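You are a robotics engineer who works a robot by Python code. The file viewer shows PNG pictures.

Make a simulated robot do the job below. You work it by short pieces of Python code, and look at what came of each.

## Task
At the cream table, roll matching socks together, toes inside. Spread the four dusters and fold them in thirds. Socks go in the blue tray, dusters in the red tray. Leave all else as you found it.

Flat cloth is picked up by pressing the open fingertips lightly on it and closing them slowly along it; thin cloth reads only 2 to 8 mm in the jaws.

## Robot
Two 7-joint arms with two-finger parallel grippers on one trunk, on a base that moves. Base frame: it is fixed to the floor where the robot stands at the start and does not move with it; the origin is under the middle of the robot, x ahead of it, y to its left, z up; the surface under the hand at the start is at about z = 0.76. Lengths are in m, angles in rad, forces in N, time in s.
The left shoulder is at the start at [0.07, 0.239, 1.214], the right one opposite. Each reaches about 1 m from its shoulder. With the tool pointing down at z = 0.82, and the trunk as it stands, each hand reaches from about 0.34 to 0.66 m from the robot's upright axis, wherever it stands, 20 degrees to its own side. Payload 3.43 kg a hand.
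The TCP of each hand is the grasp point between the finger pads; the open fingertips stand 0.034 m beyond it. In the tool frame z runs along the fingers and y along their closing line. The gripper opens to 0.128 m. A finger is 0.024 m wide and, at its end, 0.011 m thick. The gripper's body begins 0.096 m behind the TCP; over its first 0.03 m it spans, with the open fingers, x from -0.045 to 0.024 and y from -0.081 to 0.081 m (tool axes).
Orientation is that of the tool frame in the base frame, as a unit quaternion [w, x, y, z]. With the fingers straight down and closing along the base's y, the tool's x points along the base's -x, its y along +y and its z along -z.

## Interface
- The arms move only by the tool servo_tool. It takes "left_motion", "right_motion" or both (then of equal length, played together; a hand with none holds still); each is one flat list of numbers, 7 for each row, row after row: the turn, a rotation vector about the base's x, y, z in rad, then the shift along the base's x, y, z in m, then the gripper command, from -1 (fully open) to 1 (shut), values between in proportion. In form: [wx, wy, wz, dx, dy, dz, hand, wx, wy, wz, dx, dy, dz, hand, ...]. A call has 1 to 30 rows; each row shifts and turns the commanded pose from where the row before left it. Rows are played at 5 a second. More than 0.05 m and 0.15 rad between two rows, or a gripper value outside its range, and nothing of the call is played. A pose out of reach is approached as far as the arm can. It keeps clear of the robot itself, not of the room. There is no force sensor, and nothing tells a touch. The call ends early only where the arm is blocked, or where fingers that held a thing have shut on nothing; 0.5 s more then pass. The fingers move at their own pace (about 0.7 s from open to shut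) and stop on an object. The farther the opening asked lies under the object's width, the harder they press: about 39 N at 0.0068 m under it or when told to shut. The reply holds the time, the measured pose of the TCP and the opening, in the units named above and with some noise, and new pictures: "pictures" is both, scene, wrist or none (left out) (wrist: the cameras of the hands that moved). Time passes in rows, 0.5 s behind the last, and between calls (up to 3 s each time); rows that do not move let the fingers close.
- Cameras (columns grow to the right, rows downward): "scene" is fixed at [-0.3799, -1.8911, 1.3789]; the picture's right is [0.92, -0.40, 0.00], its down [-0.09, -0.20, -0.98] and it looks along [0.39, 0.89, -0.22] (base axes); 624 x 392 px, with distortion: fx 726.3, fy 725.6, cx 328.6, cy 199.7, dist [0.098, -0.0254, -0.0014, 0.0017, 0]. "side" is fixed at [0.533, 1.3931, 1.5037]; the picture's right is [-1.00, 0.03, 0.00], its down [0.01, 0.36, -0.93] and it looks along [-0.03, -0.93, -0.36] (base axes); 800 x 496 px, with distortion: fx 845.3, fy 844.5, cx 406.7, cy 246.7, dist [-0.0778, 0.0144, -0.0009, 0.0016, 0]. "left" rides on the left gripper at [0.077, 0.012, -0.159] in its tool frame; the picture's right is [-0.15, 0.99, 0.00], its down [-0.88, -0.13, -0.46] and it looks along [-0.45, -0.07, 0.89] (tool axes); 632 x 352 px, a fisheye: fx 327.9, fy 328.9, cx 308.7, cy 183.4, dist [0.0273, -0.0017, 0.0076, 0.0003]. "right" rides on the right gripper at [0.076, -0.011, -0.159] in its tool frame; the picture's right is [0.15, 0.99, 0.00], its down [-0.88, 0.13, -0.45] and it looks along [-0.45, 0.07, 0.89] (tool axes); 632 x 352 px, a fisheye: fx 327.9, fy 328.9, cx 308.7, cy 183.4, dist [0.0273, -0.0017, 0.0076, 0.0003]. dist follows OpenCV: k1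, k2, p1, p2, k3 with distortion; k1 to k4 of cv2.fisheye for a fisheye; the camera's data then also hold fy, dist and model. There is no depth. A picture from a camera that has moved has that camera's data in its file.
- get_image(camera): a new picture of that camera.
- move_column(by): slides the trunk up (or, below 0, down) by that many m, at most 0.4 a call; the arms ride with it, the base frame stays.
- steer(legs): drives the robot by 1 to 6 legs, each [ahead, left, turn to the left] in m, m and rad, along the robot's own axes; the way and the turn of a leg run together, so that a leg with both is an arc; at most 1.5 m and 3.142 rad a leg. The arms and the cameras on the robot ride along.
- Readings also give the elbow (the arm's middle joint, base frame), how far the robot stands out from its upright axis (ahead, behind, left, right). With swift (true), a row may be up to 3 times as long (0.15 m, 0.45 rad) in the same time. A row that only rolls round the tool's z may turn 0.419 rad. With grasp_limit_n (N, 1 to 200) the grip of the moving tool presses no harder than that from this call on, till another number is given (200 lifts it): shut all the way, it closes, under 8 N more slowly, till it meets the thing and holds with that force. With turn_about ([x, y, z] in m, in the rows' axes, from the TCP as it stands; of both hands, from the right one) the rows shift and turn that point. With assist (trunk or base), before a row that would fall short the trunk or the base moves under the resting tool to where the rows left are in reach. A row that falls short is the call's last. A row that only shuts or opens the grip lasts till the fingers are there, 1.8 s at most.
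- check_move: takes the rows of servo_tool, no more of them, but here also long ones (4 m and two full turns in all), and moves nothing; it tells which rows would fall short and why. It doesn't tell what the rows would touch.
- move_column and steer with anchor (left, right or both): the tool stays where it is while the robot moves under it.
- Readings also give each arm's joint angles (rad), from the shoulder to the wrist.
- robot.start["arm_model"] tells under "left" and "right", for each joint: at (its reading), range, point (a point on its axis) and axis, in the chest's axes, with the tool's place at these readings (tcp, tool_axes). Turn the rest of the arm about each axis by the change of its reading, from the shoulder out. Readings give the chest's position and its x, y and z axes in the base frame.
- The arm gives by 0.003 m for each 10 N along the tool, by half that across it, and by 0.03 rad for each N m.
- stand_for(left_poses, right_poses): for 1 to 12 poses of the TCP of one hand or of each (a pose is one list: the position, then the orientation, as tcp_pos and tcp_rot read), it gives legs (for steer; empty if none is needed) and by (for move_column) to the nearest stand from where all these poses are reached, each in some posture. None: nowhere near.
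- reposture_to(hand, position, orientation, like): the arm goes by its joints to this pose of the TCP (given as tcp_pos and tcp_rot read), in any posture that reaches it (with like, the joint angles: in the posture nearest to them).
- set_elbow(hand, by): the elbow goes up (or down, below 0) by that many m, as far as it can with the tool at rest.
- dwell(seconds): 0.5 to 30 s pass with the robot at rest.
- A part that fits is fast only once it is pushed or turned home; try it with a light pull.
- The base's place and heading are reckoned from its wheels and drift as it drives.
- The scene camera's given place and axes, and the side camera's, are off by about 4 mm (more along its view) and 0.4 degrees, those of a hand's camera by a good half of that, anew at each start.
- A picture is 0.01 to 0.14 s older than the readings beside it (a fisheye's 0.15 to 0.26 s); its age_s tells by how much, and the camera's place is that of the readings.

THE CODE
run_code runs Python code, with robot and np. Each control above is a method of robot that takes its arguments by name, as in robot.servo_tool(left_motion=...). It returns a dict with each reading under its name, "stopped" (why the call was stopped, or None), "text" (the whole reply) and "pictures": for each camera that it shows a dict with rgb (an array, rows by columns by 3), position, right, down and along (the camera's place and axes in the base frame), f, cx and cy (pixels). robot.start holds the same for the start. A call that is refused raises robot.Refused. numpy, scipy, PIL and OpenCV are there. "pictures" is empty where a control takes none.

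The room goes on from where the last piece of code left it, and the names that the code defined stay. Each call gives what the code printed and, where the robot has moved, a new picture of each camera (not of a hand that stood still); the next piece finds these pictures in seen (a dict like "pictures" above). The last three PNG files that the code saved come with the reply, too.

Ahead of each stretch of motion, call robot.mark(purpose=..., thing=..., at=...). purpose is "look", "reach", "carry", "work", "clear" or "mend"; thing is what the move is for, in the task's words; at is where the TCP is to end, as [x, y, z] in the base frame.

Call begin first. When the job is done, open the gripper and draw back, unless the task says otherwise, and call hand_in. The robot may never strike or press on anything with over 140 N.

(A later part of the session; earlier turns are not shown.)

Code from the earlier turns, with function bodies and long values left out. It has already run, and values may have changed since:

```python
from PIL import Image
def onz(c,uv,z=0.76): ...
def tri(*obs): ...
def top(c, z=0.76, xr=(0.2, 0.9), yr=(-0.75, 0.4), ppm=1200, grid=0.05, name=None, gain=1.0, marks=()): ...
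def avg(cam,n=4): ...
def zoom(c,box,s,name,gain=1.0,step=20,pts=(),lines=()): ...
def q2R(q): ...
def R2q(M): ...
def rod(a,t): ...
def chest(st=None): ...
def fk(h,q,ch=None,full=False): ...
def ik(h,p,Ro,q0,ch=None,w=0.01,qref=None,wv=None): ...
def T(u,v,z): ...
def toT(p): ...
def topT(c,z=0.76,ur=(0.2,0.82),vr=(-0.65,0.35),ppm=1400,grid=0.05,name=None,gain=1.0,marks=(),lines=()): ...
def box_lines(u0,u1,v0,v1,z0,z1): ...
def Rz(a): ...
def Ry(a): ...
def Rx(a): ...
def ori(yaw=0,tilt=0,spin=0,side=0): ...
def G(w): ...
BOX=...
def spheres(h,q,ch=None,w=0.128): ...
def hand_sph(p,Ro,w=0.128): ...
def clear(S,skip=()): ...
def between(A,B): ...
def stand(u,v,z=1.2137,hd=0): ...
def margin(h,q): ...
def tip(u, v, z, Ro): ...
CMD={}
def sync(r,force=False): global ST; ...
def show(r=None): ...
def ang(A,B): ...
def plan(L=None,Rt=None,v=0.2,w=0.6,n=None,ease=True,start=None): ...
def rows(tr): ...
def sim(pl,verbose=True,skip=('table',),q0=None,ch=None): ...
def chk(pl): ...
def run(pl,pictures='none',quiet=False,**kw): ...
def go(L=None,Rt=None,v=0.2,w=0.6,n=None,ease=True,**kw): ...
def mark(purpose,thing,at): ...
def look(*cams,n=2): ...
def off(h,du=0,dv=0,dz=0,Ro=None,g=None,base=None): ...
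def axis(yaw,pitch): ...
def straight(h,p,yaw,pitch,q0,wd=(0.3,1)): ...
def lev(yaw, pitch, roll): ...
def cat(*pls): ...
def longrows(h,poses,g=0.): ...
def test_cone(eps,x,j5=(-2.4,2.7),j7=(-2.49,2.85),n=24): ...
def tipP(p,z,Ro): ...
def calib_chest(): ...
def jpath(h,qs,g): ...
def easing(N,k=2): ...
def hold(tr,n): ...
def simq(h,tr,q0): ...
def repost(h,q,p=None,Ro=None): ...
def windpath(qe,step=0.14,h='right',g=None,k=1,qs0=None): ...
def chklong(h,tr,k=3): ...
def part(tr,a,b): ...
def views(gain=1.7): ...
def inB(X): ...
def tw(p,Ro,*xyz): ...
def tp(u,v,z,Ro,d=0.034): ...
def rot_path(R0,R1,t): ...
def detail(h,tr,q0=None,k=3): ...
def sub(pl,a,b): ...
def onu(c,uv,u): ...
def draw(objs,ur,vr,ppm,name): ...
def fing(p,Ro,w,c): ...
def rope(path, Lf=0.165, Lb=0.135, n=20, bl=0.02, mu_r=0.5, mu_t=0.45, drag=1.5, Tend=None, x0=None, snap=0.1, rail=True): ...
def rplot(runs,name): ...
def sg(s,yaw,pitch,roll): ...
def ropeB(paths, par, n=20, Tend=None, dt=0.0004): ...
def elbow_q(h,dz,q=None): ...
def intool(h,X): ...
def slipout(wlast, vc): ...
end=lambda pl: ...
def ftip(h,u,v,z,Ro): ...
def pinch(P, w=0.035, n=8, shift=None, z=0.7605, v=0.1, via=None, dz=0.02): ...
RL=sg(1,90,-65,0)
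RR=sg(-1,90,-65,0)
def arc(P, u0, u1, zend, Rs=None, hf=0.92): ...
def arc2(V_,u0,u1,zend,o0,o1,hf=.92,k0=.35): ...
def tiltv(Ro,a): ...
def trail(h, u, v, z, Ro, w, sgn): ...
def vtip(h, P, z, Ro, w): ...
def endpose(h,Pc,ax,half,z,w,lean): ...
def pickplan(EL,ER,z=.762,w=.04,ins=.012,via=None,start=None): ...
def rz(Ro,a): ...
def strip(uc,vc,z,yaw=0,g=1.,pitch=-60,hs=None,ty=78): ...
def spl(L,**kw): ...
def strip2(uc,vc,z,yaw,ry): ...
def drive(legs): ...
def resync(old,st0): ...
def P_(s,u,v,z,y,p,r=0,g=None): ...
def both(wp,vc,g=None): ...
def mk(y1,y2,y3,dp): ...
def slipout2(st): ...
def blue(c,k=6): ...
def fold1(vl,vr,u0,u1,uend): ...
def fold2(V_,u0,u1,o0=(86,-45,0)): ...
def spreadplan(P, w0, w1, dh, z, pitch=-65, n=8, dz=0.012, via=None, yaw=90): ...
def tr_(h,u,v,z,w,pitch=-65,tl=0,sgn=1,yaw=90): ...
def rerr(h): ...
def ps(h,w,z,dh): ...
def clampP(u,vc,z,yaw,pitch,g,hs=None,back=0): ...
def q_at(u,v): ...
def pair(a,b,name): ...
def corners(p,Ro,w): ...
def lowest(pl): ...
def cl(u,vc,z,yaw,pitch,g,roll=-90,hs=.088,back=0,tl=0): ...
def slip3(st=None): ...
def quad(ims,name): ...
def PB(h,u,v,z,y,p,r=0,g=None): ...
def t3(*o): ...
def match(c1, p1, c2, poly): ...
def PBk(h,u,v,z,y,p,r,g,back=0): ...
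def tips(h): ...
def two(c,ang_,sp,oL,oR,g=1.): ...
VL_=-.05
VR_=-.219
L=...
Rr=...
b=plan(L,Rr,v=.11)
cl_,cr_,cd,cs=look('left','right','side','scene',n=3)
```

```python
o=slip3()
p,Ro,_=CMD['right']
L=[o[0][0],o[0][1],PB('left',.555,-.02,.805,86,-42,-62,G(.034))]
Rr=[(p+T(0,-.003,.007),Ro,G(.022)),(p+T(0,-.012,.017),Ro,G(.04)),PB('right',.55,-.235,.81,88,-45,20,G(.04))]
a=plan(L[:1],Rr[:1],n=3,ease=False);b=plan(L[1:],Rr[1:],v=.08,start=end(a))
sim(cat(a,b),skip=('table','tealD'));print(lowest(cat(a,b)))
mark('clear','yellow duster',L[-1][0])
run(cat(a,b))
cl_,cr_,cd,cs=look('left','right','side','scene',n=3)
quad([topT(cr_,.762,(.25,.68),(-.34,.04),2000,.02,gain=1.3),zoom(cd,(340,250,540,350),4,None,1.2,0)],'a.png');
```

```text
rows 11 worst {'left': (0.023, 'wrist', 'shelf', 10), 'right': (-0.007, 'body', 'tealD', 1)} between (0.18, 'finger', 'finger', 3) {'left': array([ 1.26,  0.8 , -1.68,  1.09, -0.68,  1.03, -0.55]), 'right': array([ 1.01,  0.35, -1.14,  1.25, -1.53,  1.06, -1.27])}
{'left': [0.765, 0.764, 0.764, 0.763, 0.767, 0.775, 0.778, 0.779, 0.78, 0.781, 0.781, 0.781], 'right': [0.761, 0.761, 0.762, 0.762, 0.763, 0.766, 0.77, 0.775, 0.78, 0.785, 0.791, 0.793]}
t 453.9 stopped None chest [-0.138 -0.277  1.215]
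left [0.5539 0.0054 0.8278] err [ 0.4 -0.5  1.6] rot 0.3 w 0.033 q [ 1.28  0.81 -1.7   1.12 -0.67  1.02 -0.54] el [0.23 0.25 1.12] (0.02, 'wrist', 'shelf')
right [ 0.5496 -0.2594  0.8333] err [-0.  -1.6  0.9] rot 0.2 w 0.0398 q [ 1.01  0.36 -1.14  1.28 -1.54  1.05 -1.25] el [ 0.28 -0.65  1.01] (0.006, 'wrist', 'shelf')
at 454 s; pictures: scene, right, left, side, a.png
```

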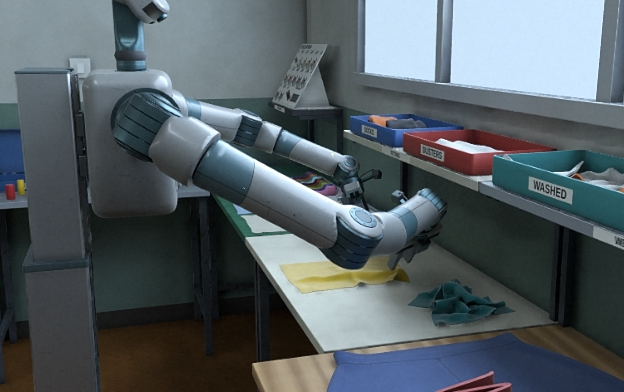

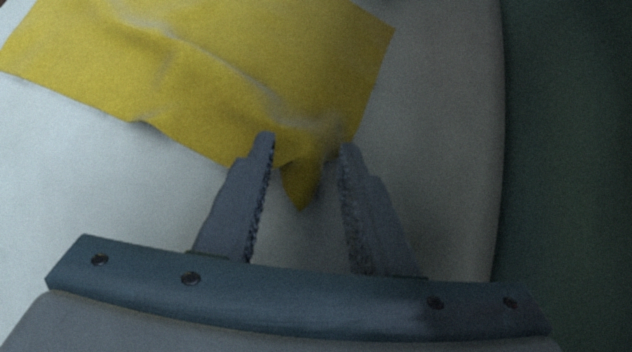

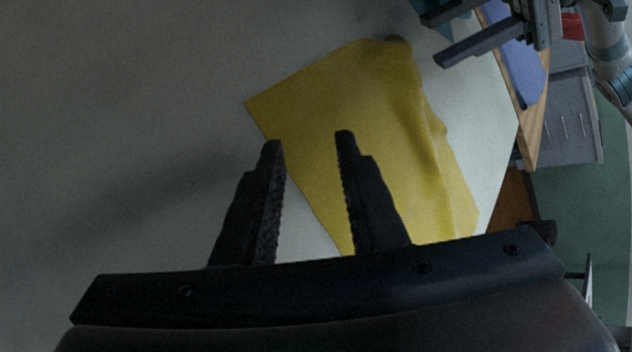

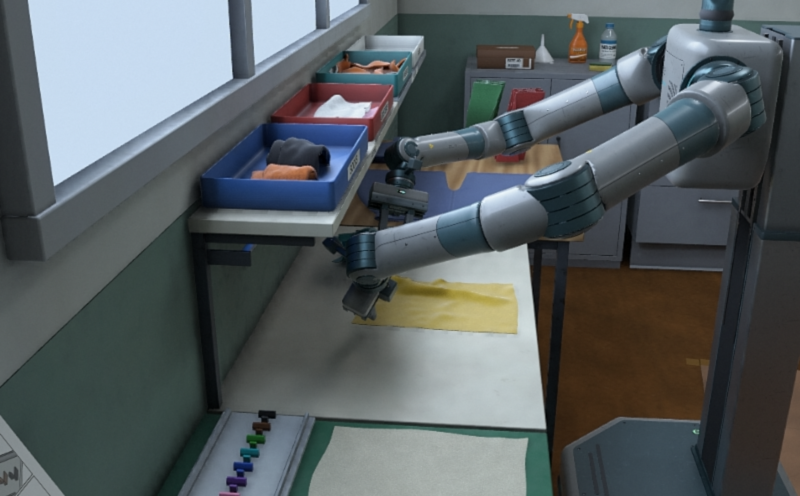

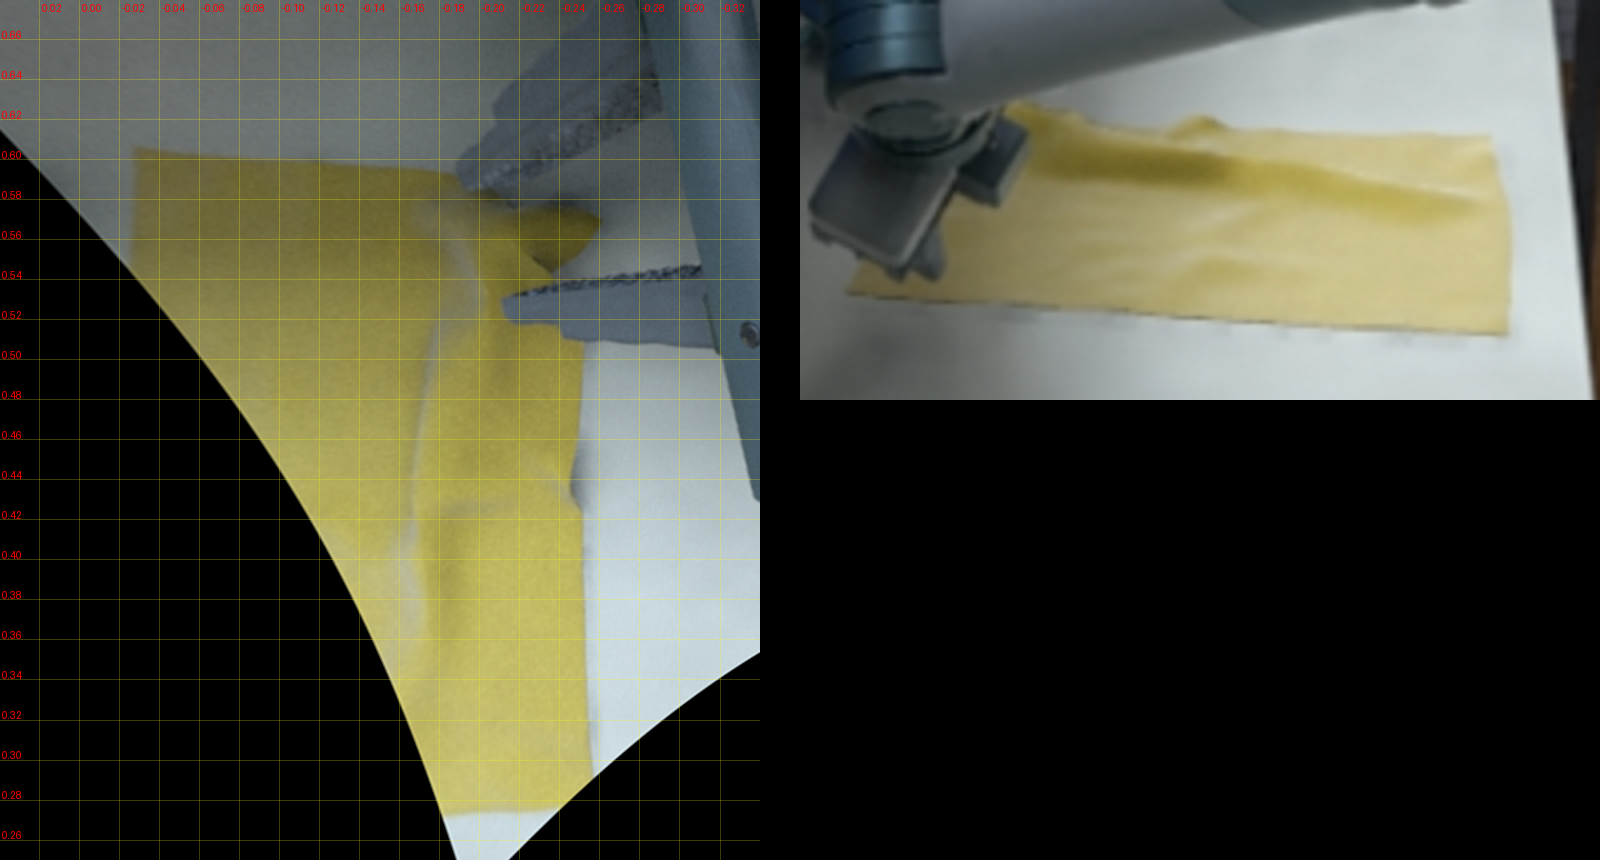

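```python
quad([zoom(cr_,(200,70,400,230),4,None,1.6,20),zoom(cs,(350,245,430,305),10,None,1.3,10),zoom(cl_,(320,10,460,130),5.5,None,1.8,10)],'a.png')
print(t3((cr_,(301,211)),(cs,(410,280))))
print(t3((cr_,(301,211)),(cl_,(400,37))))
print(toT(onz(cr_,(301,211),.762)))
```

```text
(array([ 0.5696, -0.2618,  0.7671]), [0.0001, 0.0001])
(array([ 0.5673, -0.2602,  0.7632]), [0.0035, 0.0035])
[ 0.57105154 -0.26054983  0.762     ]
at 454 s; pictures: a.png
```

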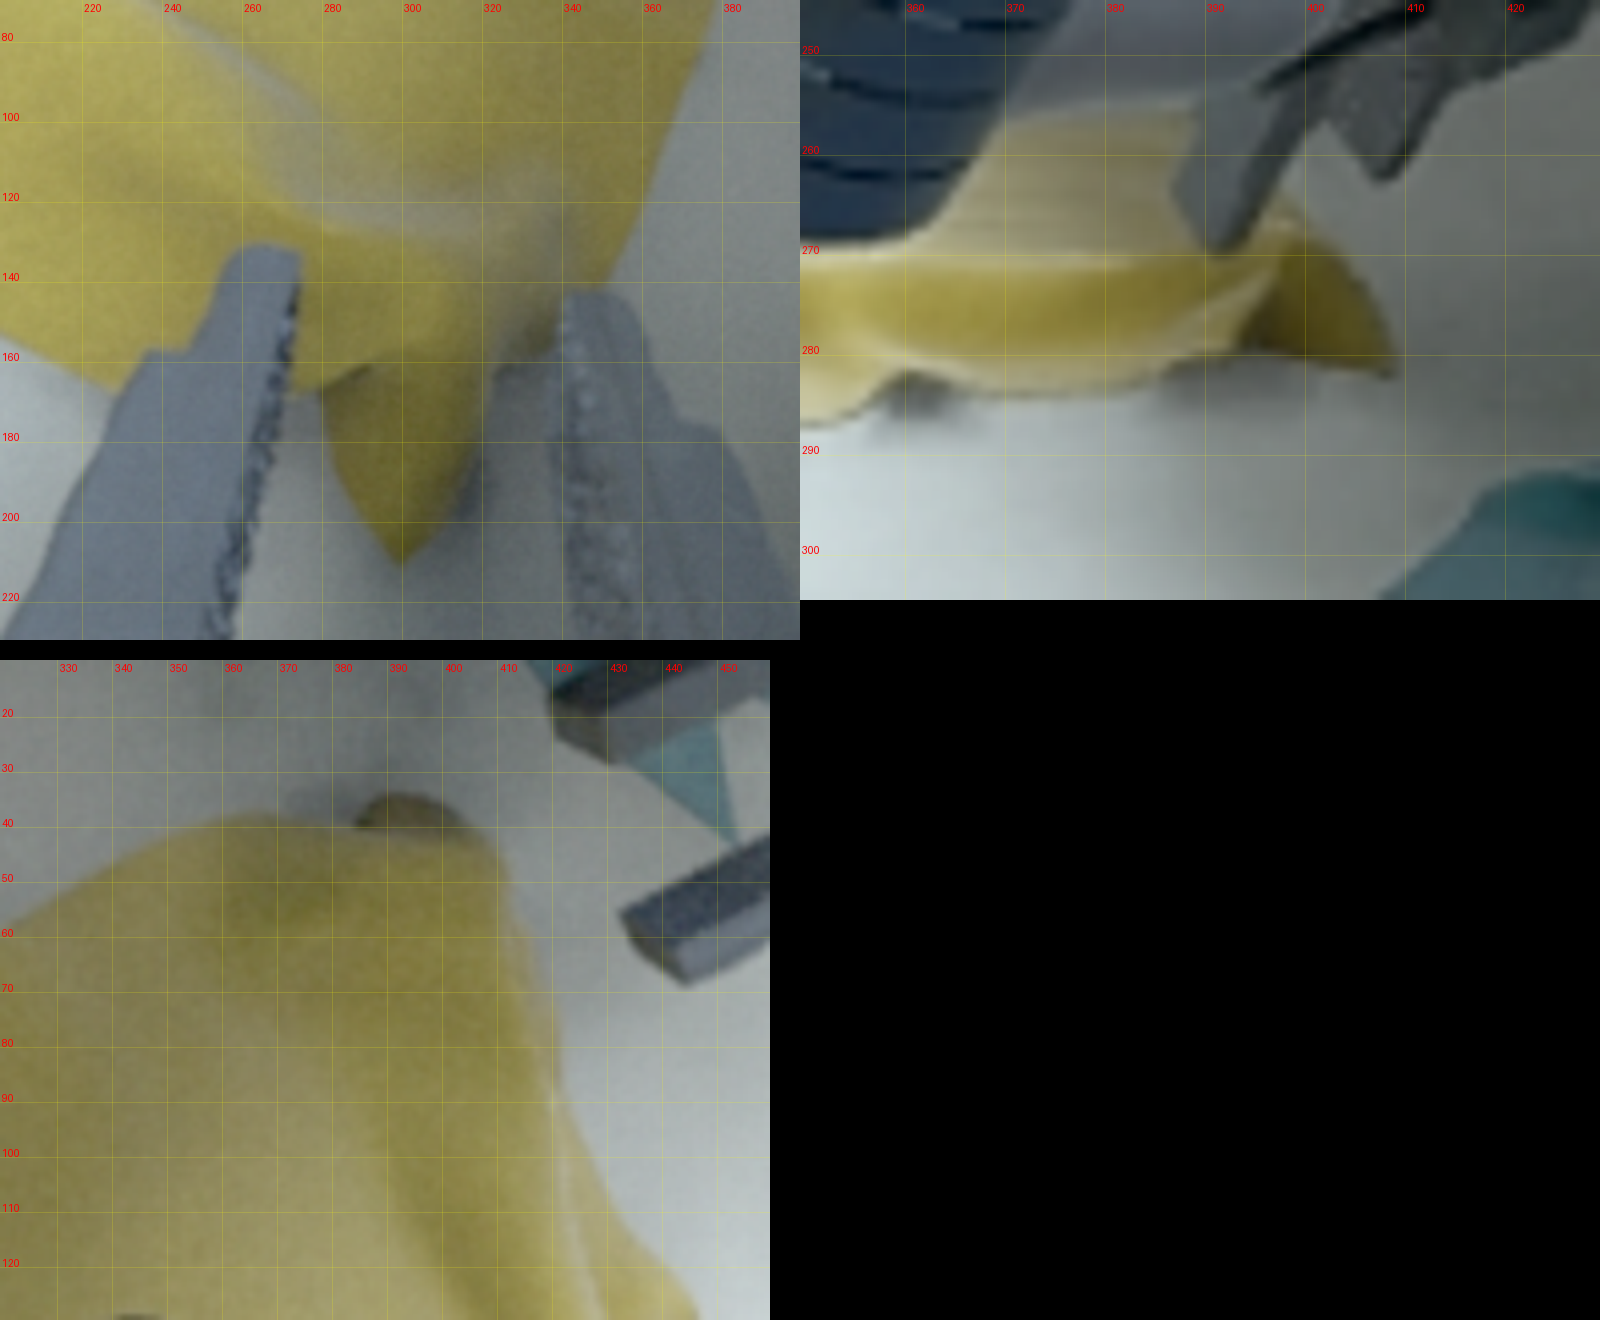

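```python
print(RL.round(2),sg(1,90,-65,0).round(2))
Rr=[tr_('right',.558,-.246,.779,.052,-42,yaw=85),tr_('right',.558,-.2415,.7604,.052,-42,yaw=85)]
a=plan(None,Rr,n=7)
x=[tr_('right',.558+.037*t,-.2415-.014*t,.7604,.052+.032*t,-42,yaw=85) for t in np.linspace(0,1,8)]
b={'right':tuple(np.array([y[k] for y in x]) for k in range(3))}
ab=cat(a,b);N=len(ab['right'][0])-1
l=plan([PB('left',.47,-.025,.805,88,-46,-40,G(.034)),(ftip('left',.2995,-.036,.795,RL),RL,G(.034))],None,n=N)
ab.update(l);BOX['tealD']=(.5,.72,-.56,-.39,.76,.815)
sim(ab);chk(ab)
```

```text
[[-0.12 -0.99 -0.05]
 [-0.9   0.13 -0.42]
 [ 0.42  0.   -0.91]] [[-0.12 -0.99 -0.05]
 [-0.9   0.13 -0.42]
 [ 0.42  0.   -0.91]]
rows 14 worst {'left': (0.024, 'wrist', 'shelf', 1), 'right': (0.01, 'wrist', 'shelf', 1)} between (0.228, 'finger', 'finger', 1) {'right': array([ 0.93,  0.37, -1.11,  1.21, -1.5 ,  0.98, -1.01]), 'left': array([ 1.4 ,  1.15, -1.9 ,  2.16, -1.65,  0.84, -0.62])}
every row is in reach
at 454 s; pictures: scene, side
```

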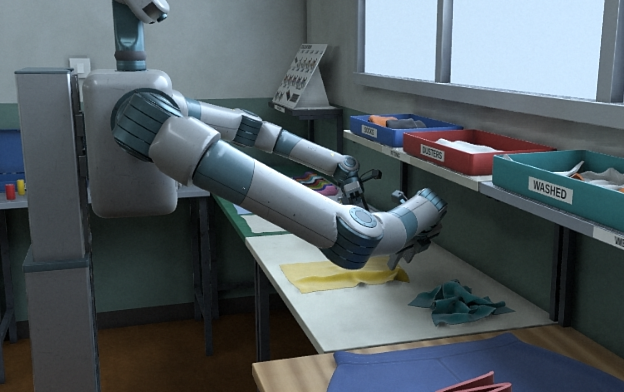

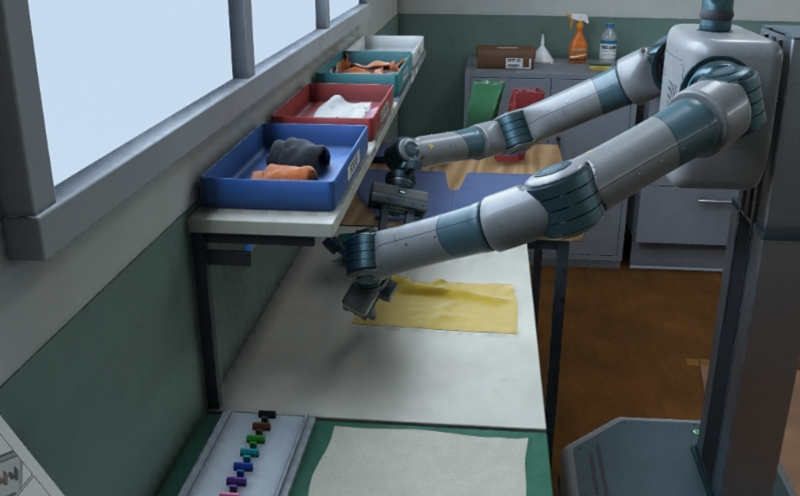

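```python
mark('work','yellow duster',end(ab)['right'][0])
run(ab)
cl_,cr_,cd,cs=look('left','right','side','scene',n=3)
quad([topT(cr_,.762,(.25,.68),(-.34,.04),2000,.02,gain=1.3),topT(cl_,.762,(.25,.68),(-.34,.04),2000,.02,gain=1.3)],'a.png');zoom(cd,(340,250,540,350),5,'b.png',1.2,0);
```

```text
t 457.5 stopped None chest [-0.139 -0.277  1.214]
left [ 0.2993 -0.0219  0.8315] err [-0.5 -1.   2.2] rot 0.3 w 0.033 q [ 1.44  1.16 -1.94  2.18 -1.66  0.83 -0.6 ] el [0.13 0.34 1.18] (0.208, 'wrist', 'shelf')
right [ 0.5519 -0.2771  0.7941] err [ 0.4 -1.4  3.6] rot 0.2 w 0.0835 q [ 0.94  0.39 -1.11  1.24 -1.51  0.97 -0.99] el [ 0.26 -0.65  0.98] (0.019, 'body', 'tealD')
at 457 s; pictures: scene, right, left, side, a.png, b.png
```

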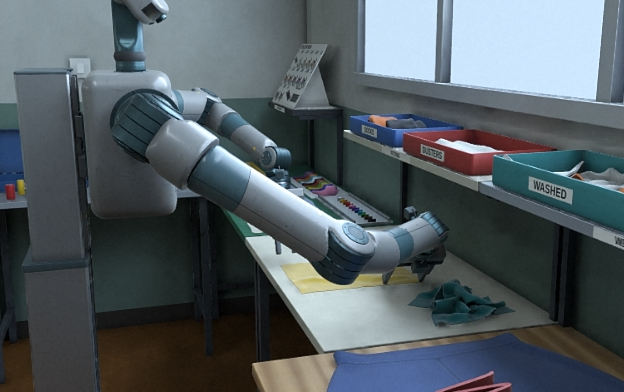

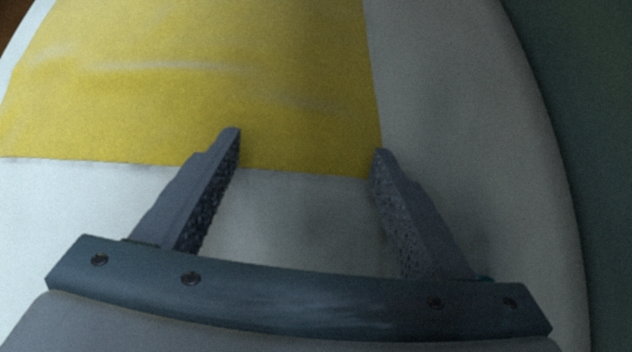

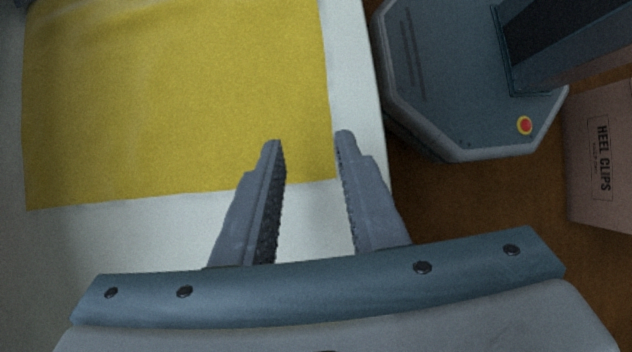

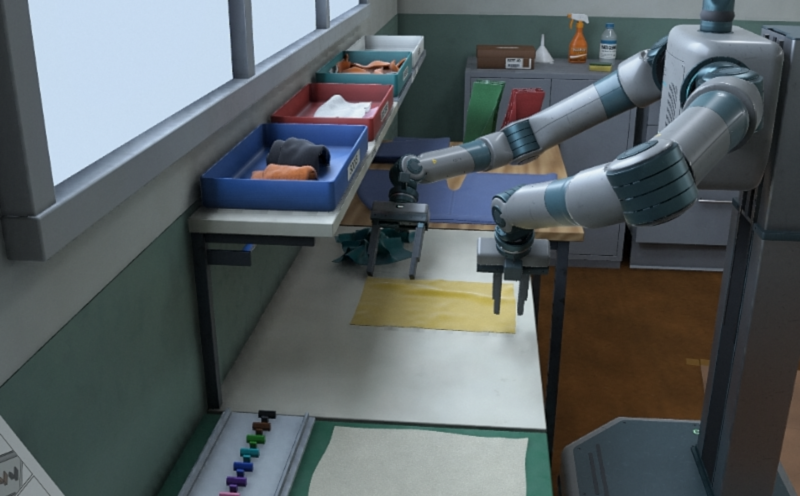

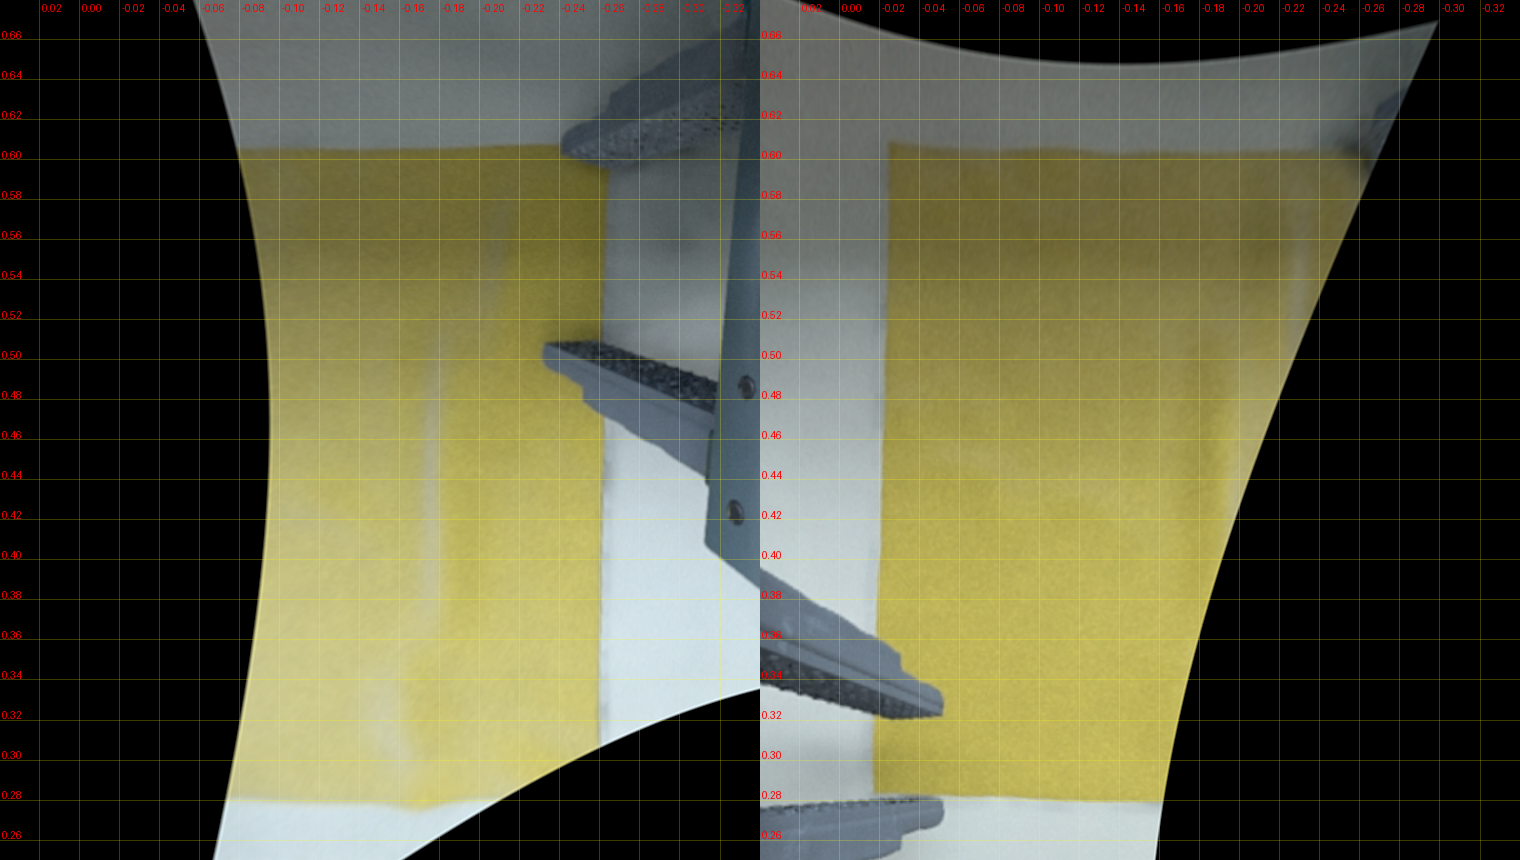

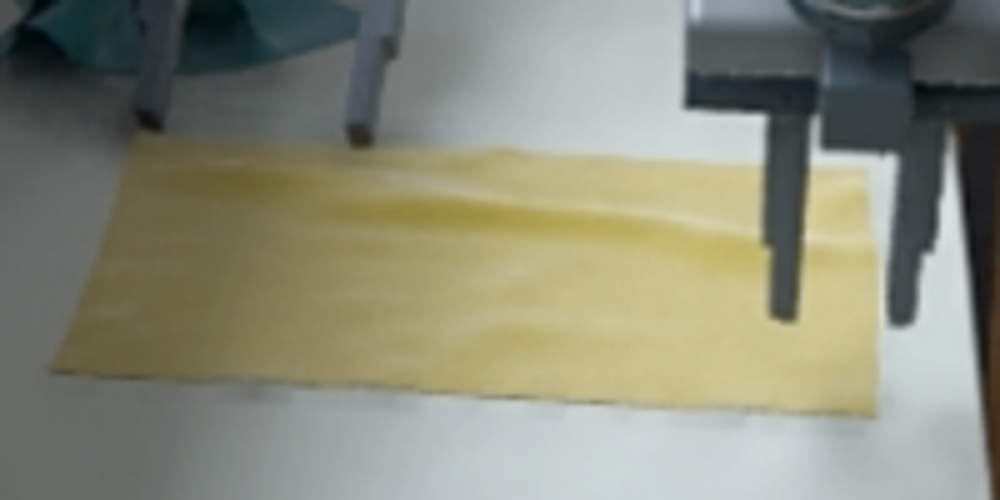

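```python
a=plan(None,[off('right',dv=-.0055)],n=2,ease=False)
b=plan(None,[off('right',dv=-.004,dz=.018,base=end(a)['right']),PB('right',.44,-.255,.80,88,-50,0,G(.055)),(ftip('right',.304,-.246,.795,RR),RR,G(.034))],v=.17,start=end(a))
sim(cat(a,b));run(a,quiet=True)
mark('reach','yellow duster',ftip('right',.304,-.24,.7605,RR))
run(b)
cl_,cr_,cd,cs=look('left','right','side','scene',n=3)
quad([topT(cl_,.762,(.25,.68),(-.34,.04),2000,.02,gain=1.3),topT(cr_,.762,(.25,.68),(-.34,.04),2000,.02,gain=1.3)],'a.png');zoom(cd,(340,250,540,350),5,'b.png',1.2,0);
```

```text
rows 11 worst {'right': (0.012, 'body', 'tealD', 1)} between (0.177, 'cam', 'cam', 11) {'right': array([ 0.97,  0.48, -1.35,  2.1 , -2.04,  1.32, -0.07])}
t 460.8 stopped None chest [-0.139 -0.277  1.214]
left [ 0.3    -0.0219  0.831 ] err [ 0.2 -0.9  1.7] rot 0.3 w 0.033 q [ 1.44  1.16 -1.94  2.18 -1.66  0.83 -0.6 ] el [0.13 0.34 1.18] (0.208, 'wrist', 'shelf')
right [ 0.3048 -0.2606  0.8308] err [ 0.3 -1.5  1.5] rot 0.7 w 0.0333 q [ 1.    0.49 -1.39  2.12 -2.05  1.31 -0.03] el [ 0.26 -0.69  1.01] (0.157, 'elbow', 'wood')
at 461 s; pictures: scene, right, side, a.png, b.png
```

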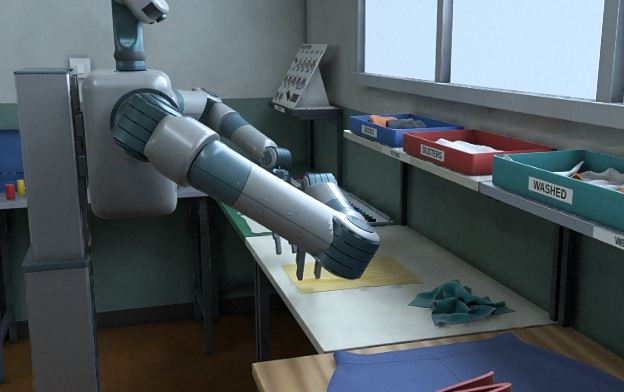

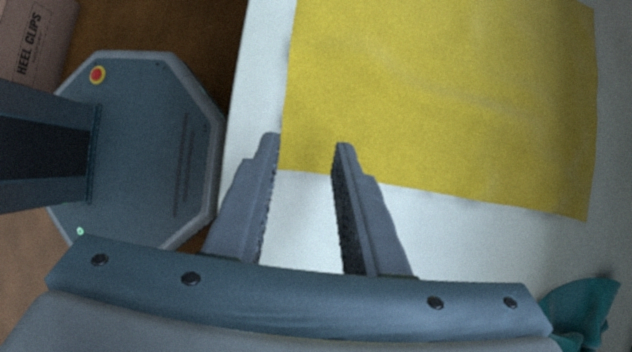

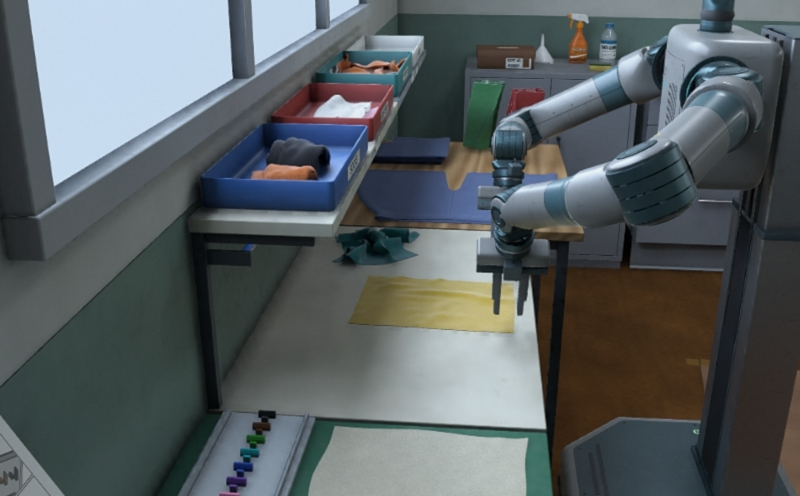

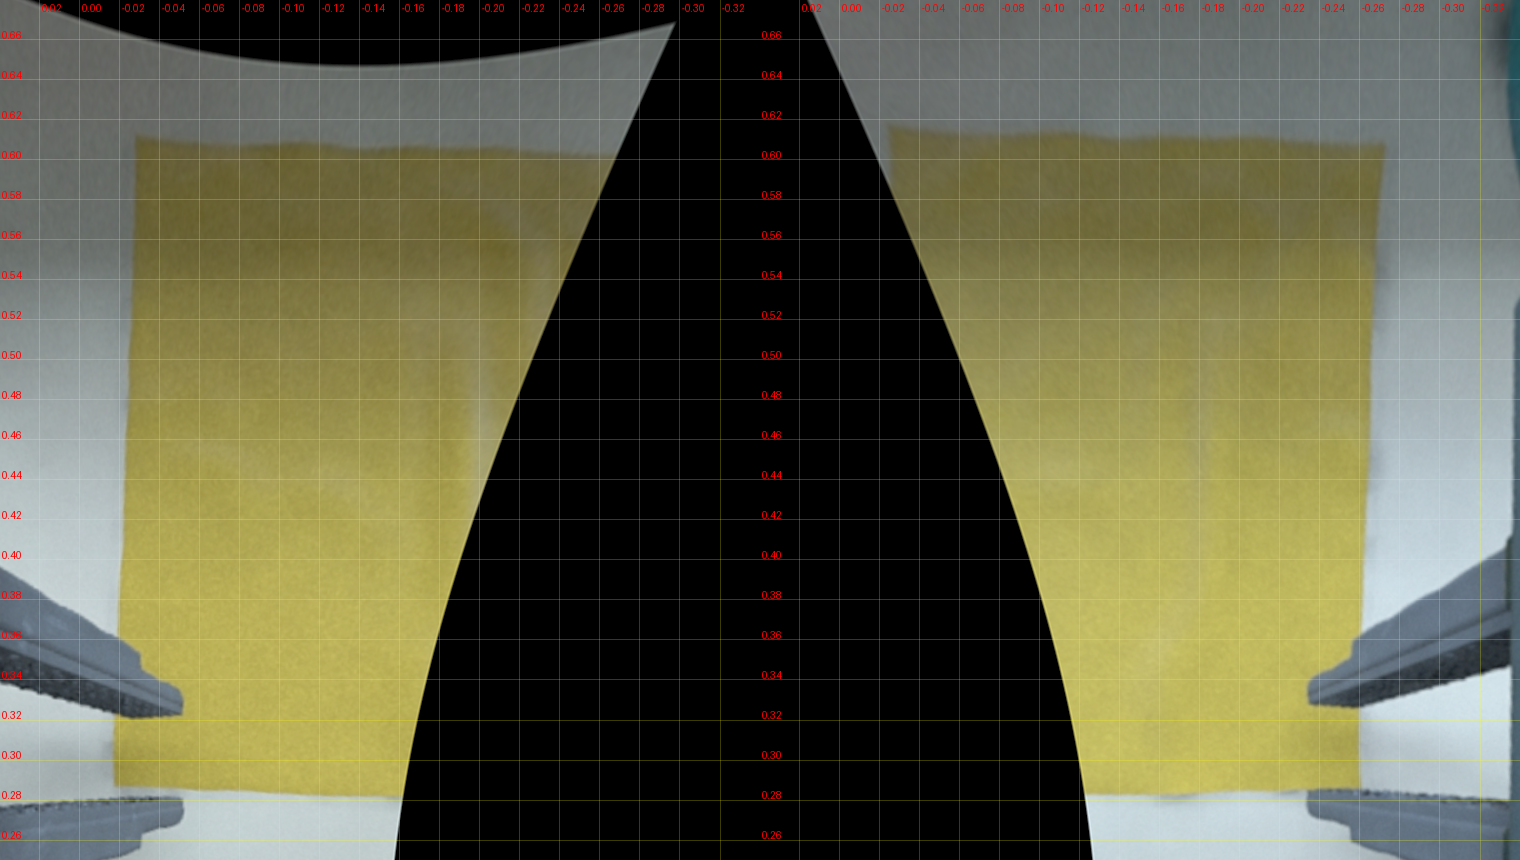

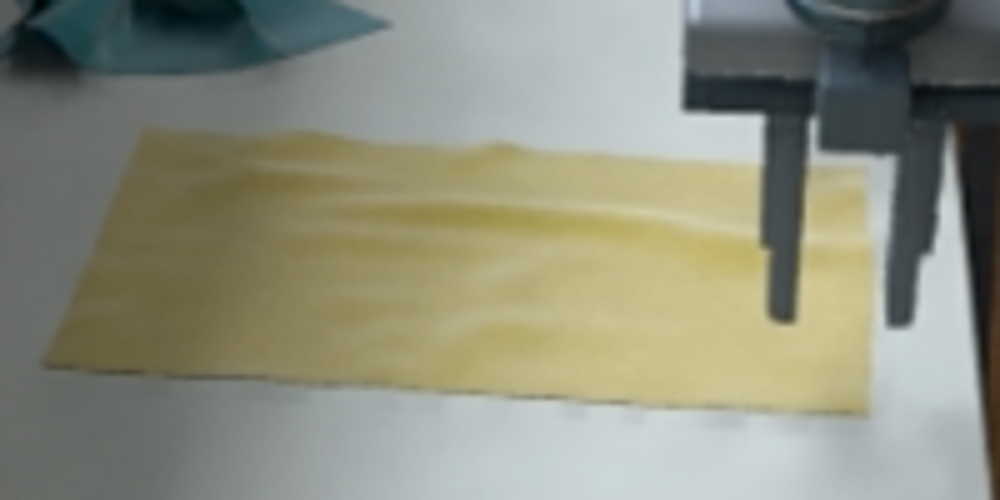

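```python
def fold1b(vl,vr,u0,u1,uend,dv=0,du=0):
    W=arc2({'left':(vl,vl-.001+dv),'right':(vr,vr+.0005+dv)},u0,u1,.770,(90,-65,0),(90,-65,0))
    a=plan(W['left'],W['right'],v=.11)
    b=plan(*[[off(h,du=0,g=G(.04),base=end(a)[h])] for h in('left','right')],n=3,ease=False,start=end(a))
    W=[]
    for h,s,v in(('left',1,vl-.004+dv),('right',-1,vr+.004+dv)):
        R1=sg(s,90,-65,0);R2=sg(s,87,-52,0)
        W.append([(ftip(h,u1+.002,v,.7664,R1),R1,G(.04)),(ftip(h,u1+.04,v,.766,R1),R1,G(.036)),(ftip(h,uend,v,.7658,R2),R2,G(.033))])
    c=plan(*W,v=.07,start=end(b))
    return a,b,c
a,b,c=pinch({'left':(.3095,-.041,RL),'right':(.3075,-.237,RR)},w=.034,shift={'left':(.0155,0),'right':(.0155,0)},dz=.012)
abc=cat(a,b,c);q=sim(abc)
sv=dict(CMD);CMD.update(end(abc))
f=fold1b(-.041,-.237,.324,.445,.517,-.005);q=sim(cat(*f),q0=q)
CMD.update(end(f[2]))
RL4,RR4=sg(1,85,-43,0),sg(-1,85,-43,0)
g=pinch({'left':(.588,-.049,RL4),'right':(.584,-.248,RR4)},w=.033,shift={'left':(-.015,0),'right':(-.015,0)},z=.7608,dz=.012);q=sim(cat(*g),q0=q)
CMD.update(end(g[2]))
W=arc2({'left':(-.049,-.043),'right':(-.248,-.241)},.571,.436,.776,(85,-43,0),(90,-56,0));q=sim(spl(list(zip(W['left'],W['right'])),v=.1),q0=q)
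CMD.update(sv)
mark('reach','yellow duster',end(abc)['left'][0])
run(abc)
cl_,cr_=look('left','right')
pair(zoom(cl_,(170,30,450,260),2.8,None,step=0),zoom(cr_,(170,30,450,260),2.8,None,step=0),'a.png')
```

```text
rows 15 worst {'left': (0.107, 'body', 'table', 6), 'right': (0.107, 'body', 'table', 6)} between (0.164, 'cam', 'cam', 3) {'left': array([ 1.38,  1.08, -1.95,  2.04, -1.63,  0.78, -0.67]), 'right': array([ 0.96,  0.46, -1.41,  1.99, -2.06,  1.24, -0.13])}
rows 19 worst {'left': (0.032, 'wrist', 'shelf', 17), 'right': (0.032, 'wrist', 'shelf', 17)} between (0.156, 'cam', 'cam', 13) {'left': array([ 1.24,  0.83, -1.65,  1.34, -1.03,  0.92, -1.32]), 'right': array([ 0.99,  0.37, -1.21,  1.36, -1.69,  1.05, -0.75])}
rows 17 worst {'left': (0.032, 'wrist', 'shelf', 2), 'right': (0.016, 'body', 'tealD', 8)} between (0.207, 'finger', 'finger', 1) {'left': array([ 1.15,  0.7 , -1.51,  0.99, -0.84,  1.05, -1.58]), 'right': array([ 0.95,  0.33, -1.09,  1.12, -1.52,  1.01, -1.04])}
rows 11 worst {'left': (0.012, 'wrist', 'shelf', 4), 'right': (0.012, 'wrist', 'shelf', 4)} between (0.213, 'finger', 'finger', 11) {'left': array([ 1.28,  0.97, -1.71,  1.66, -1.21,  0.86, -1.13]), 'right': array([ 0.97,  0.45, -1.26,  1.67, -1.81,  1.11, -0.53])}
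t 464.1 stopped None chest [-0.14  -0.277  1.214]
left [ 0.3241 -0.0271  0.7978] err [-1.2 -1.2  3. ] rot 0.3 w 0.0023 q [ 1.37  1.09 -1.93  2.06 -1.64  0.78 -0.66] el [0.15 0.32 1.16] (0.189, 'wrist', 'shelf')
right [ 0.3225 -0.2515  0.7982] err [-1.  -1.4  3.4] rot 0.2 w 0.0026 q [ 0.96  0.47 -1.4   2.01 -2.06  1.25 -0.12] el [ 0.25 -0.68  0.99] (0.136, 'body', 'tealD')
at 464 s; pictures: scene, right, left, side, a.png
```

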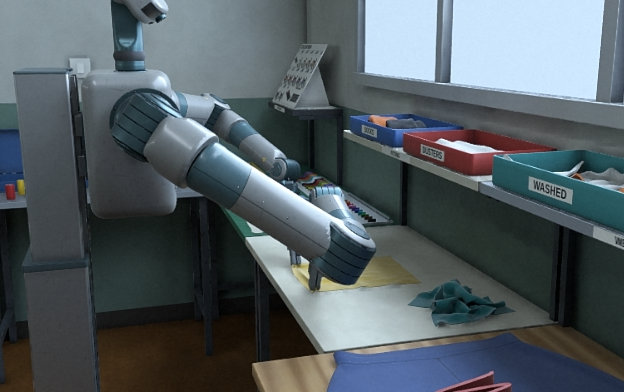

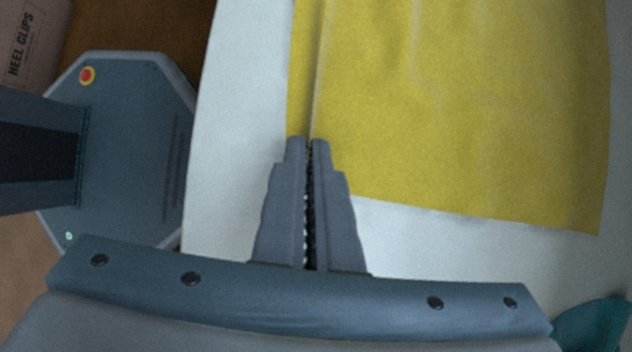

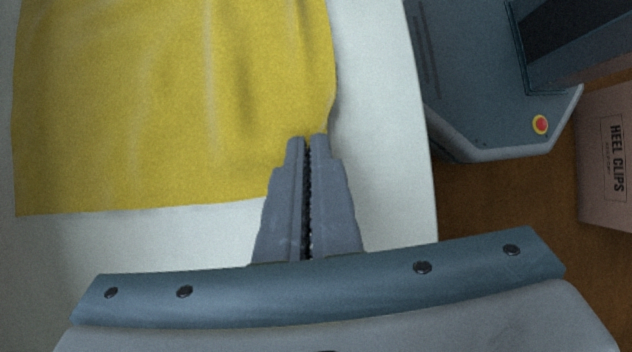

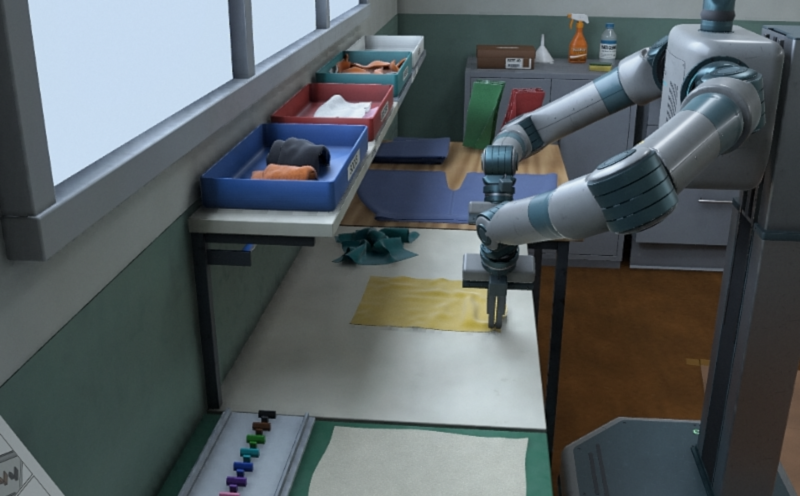

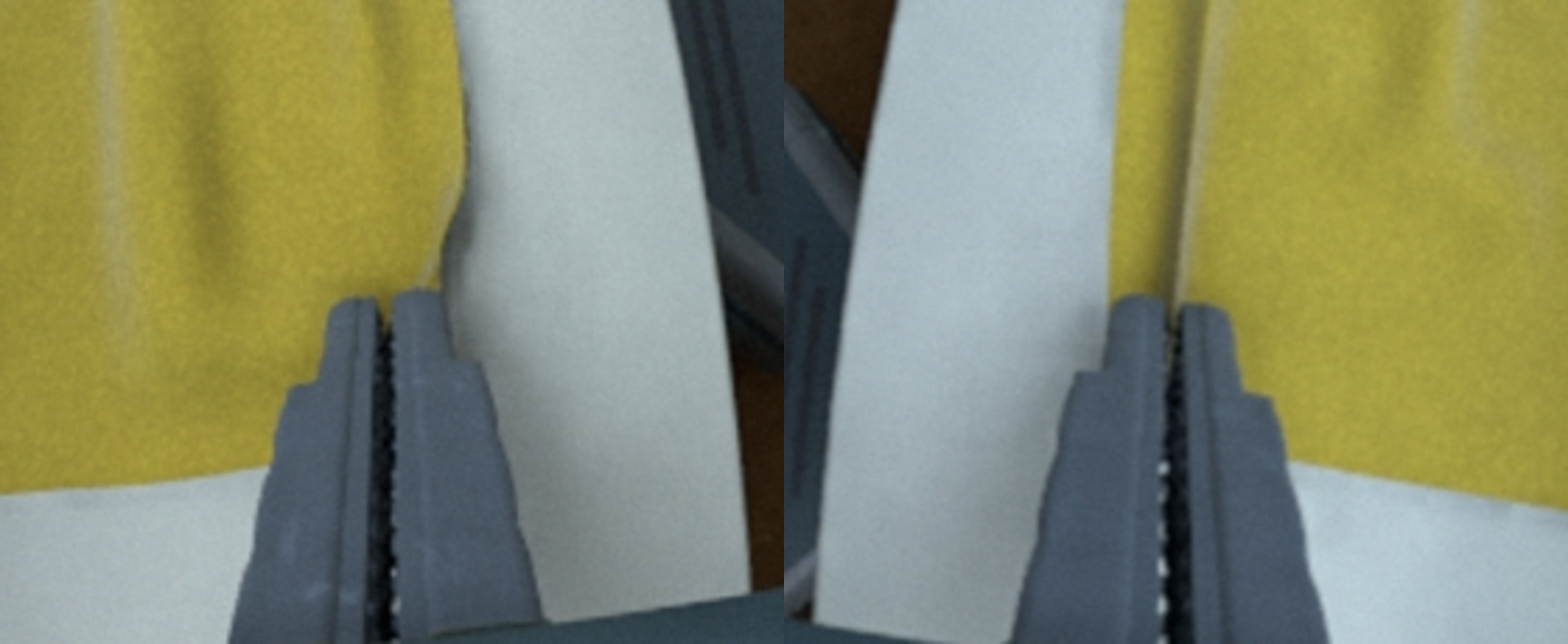

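```python
cl_,cr_,cd,cs=look('left','right','side','scene',n=5)
im=np.asarray(cl_['rgb'],float)[30:190,240:380];g_=im[...,:2].mean(2);g_=np.clip((g_-90)/(175-90),0,1)*255
a1=Image.fromarray(g_.astype(np.uint8)).resize((840,960),Image.BICUBIC).convert('RGB')
quad([a1,zoom(cd,(470,275,530,345),13,None,1.1,0)],'a.png')
quad([topT(cl_,.762,(.25,.68),(-.34,.04),2000,.02,gain=1.3),topT(cr_,.762,(.25,.68),(-.34,.04),2000,.02,gain=1.3)],'b.png')
```

```text
at 464 s; pictures: a.png, b.png
```

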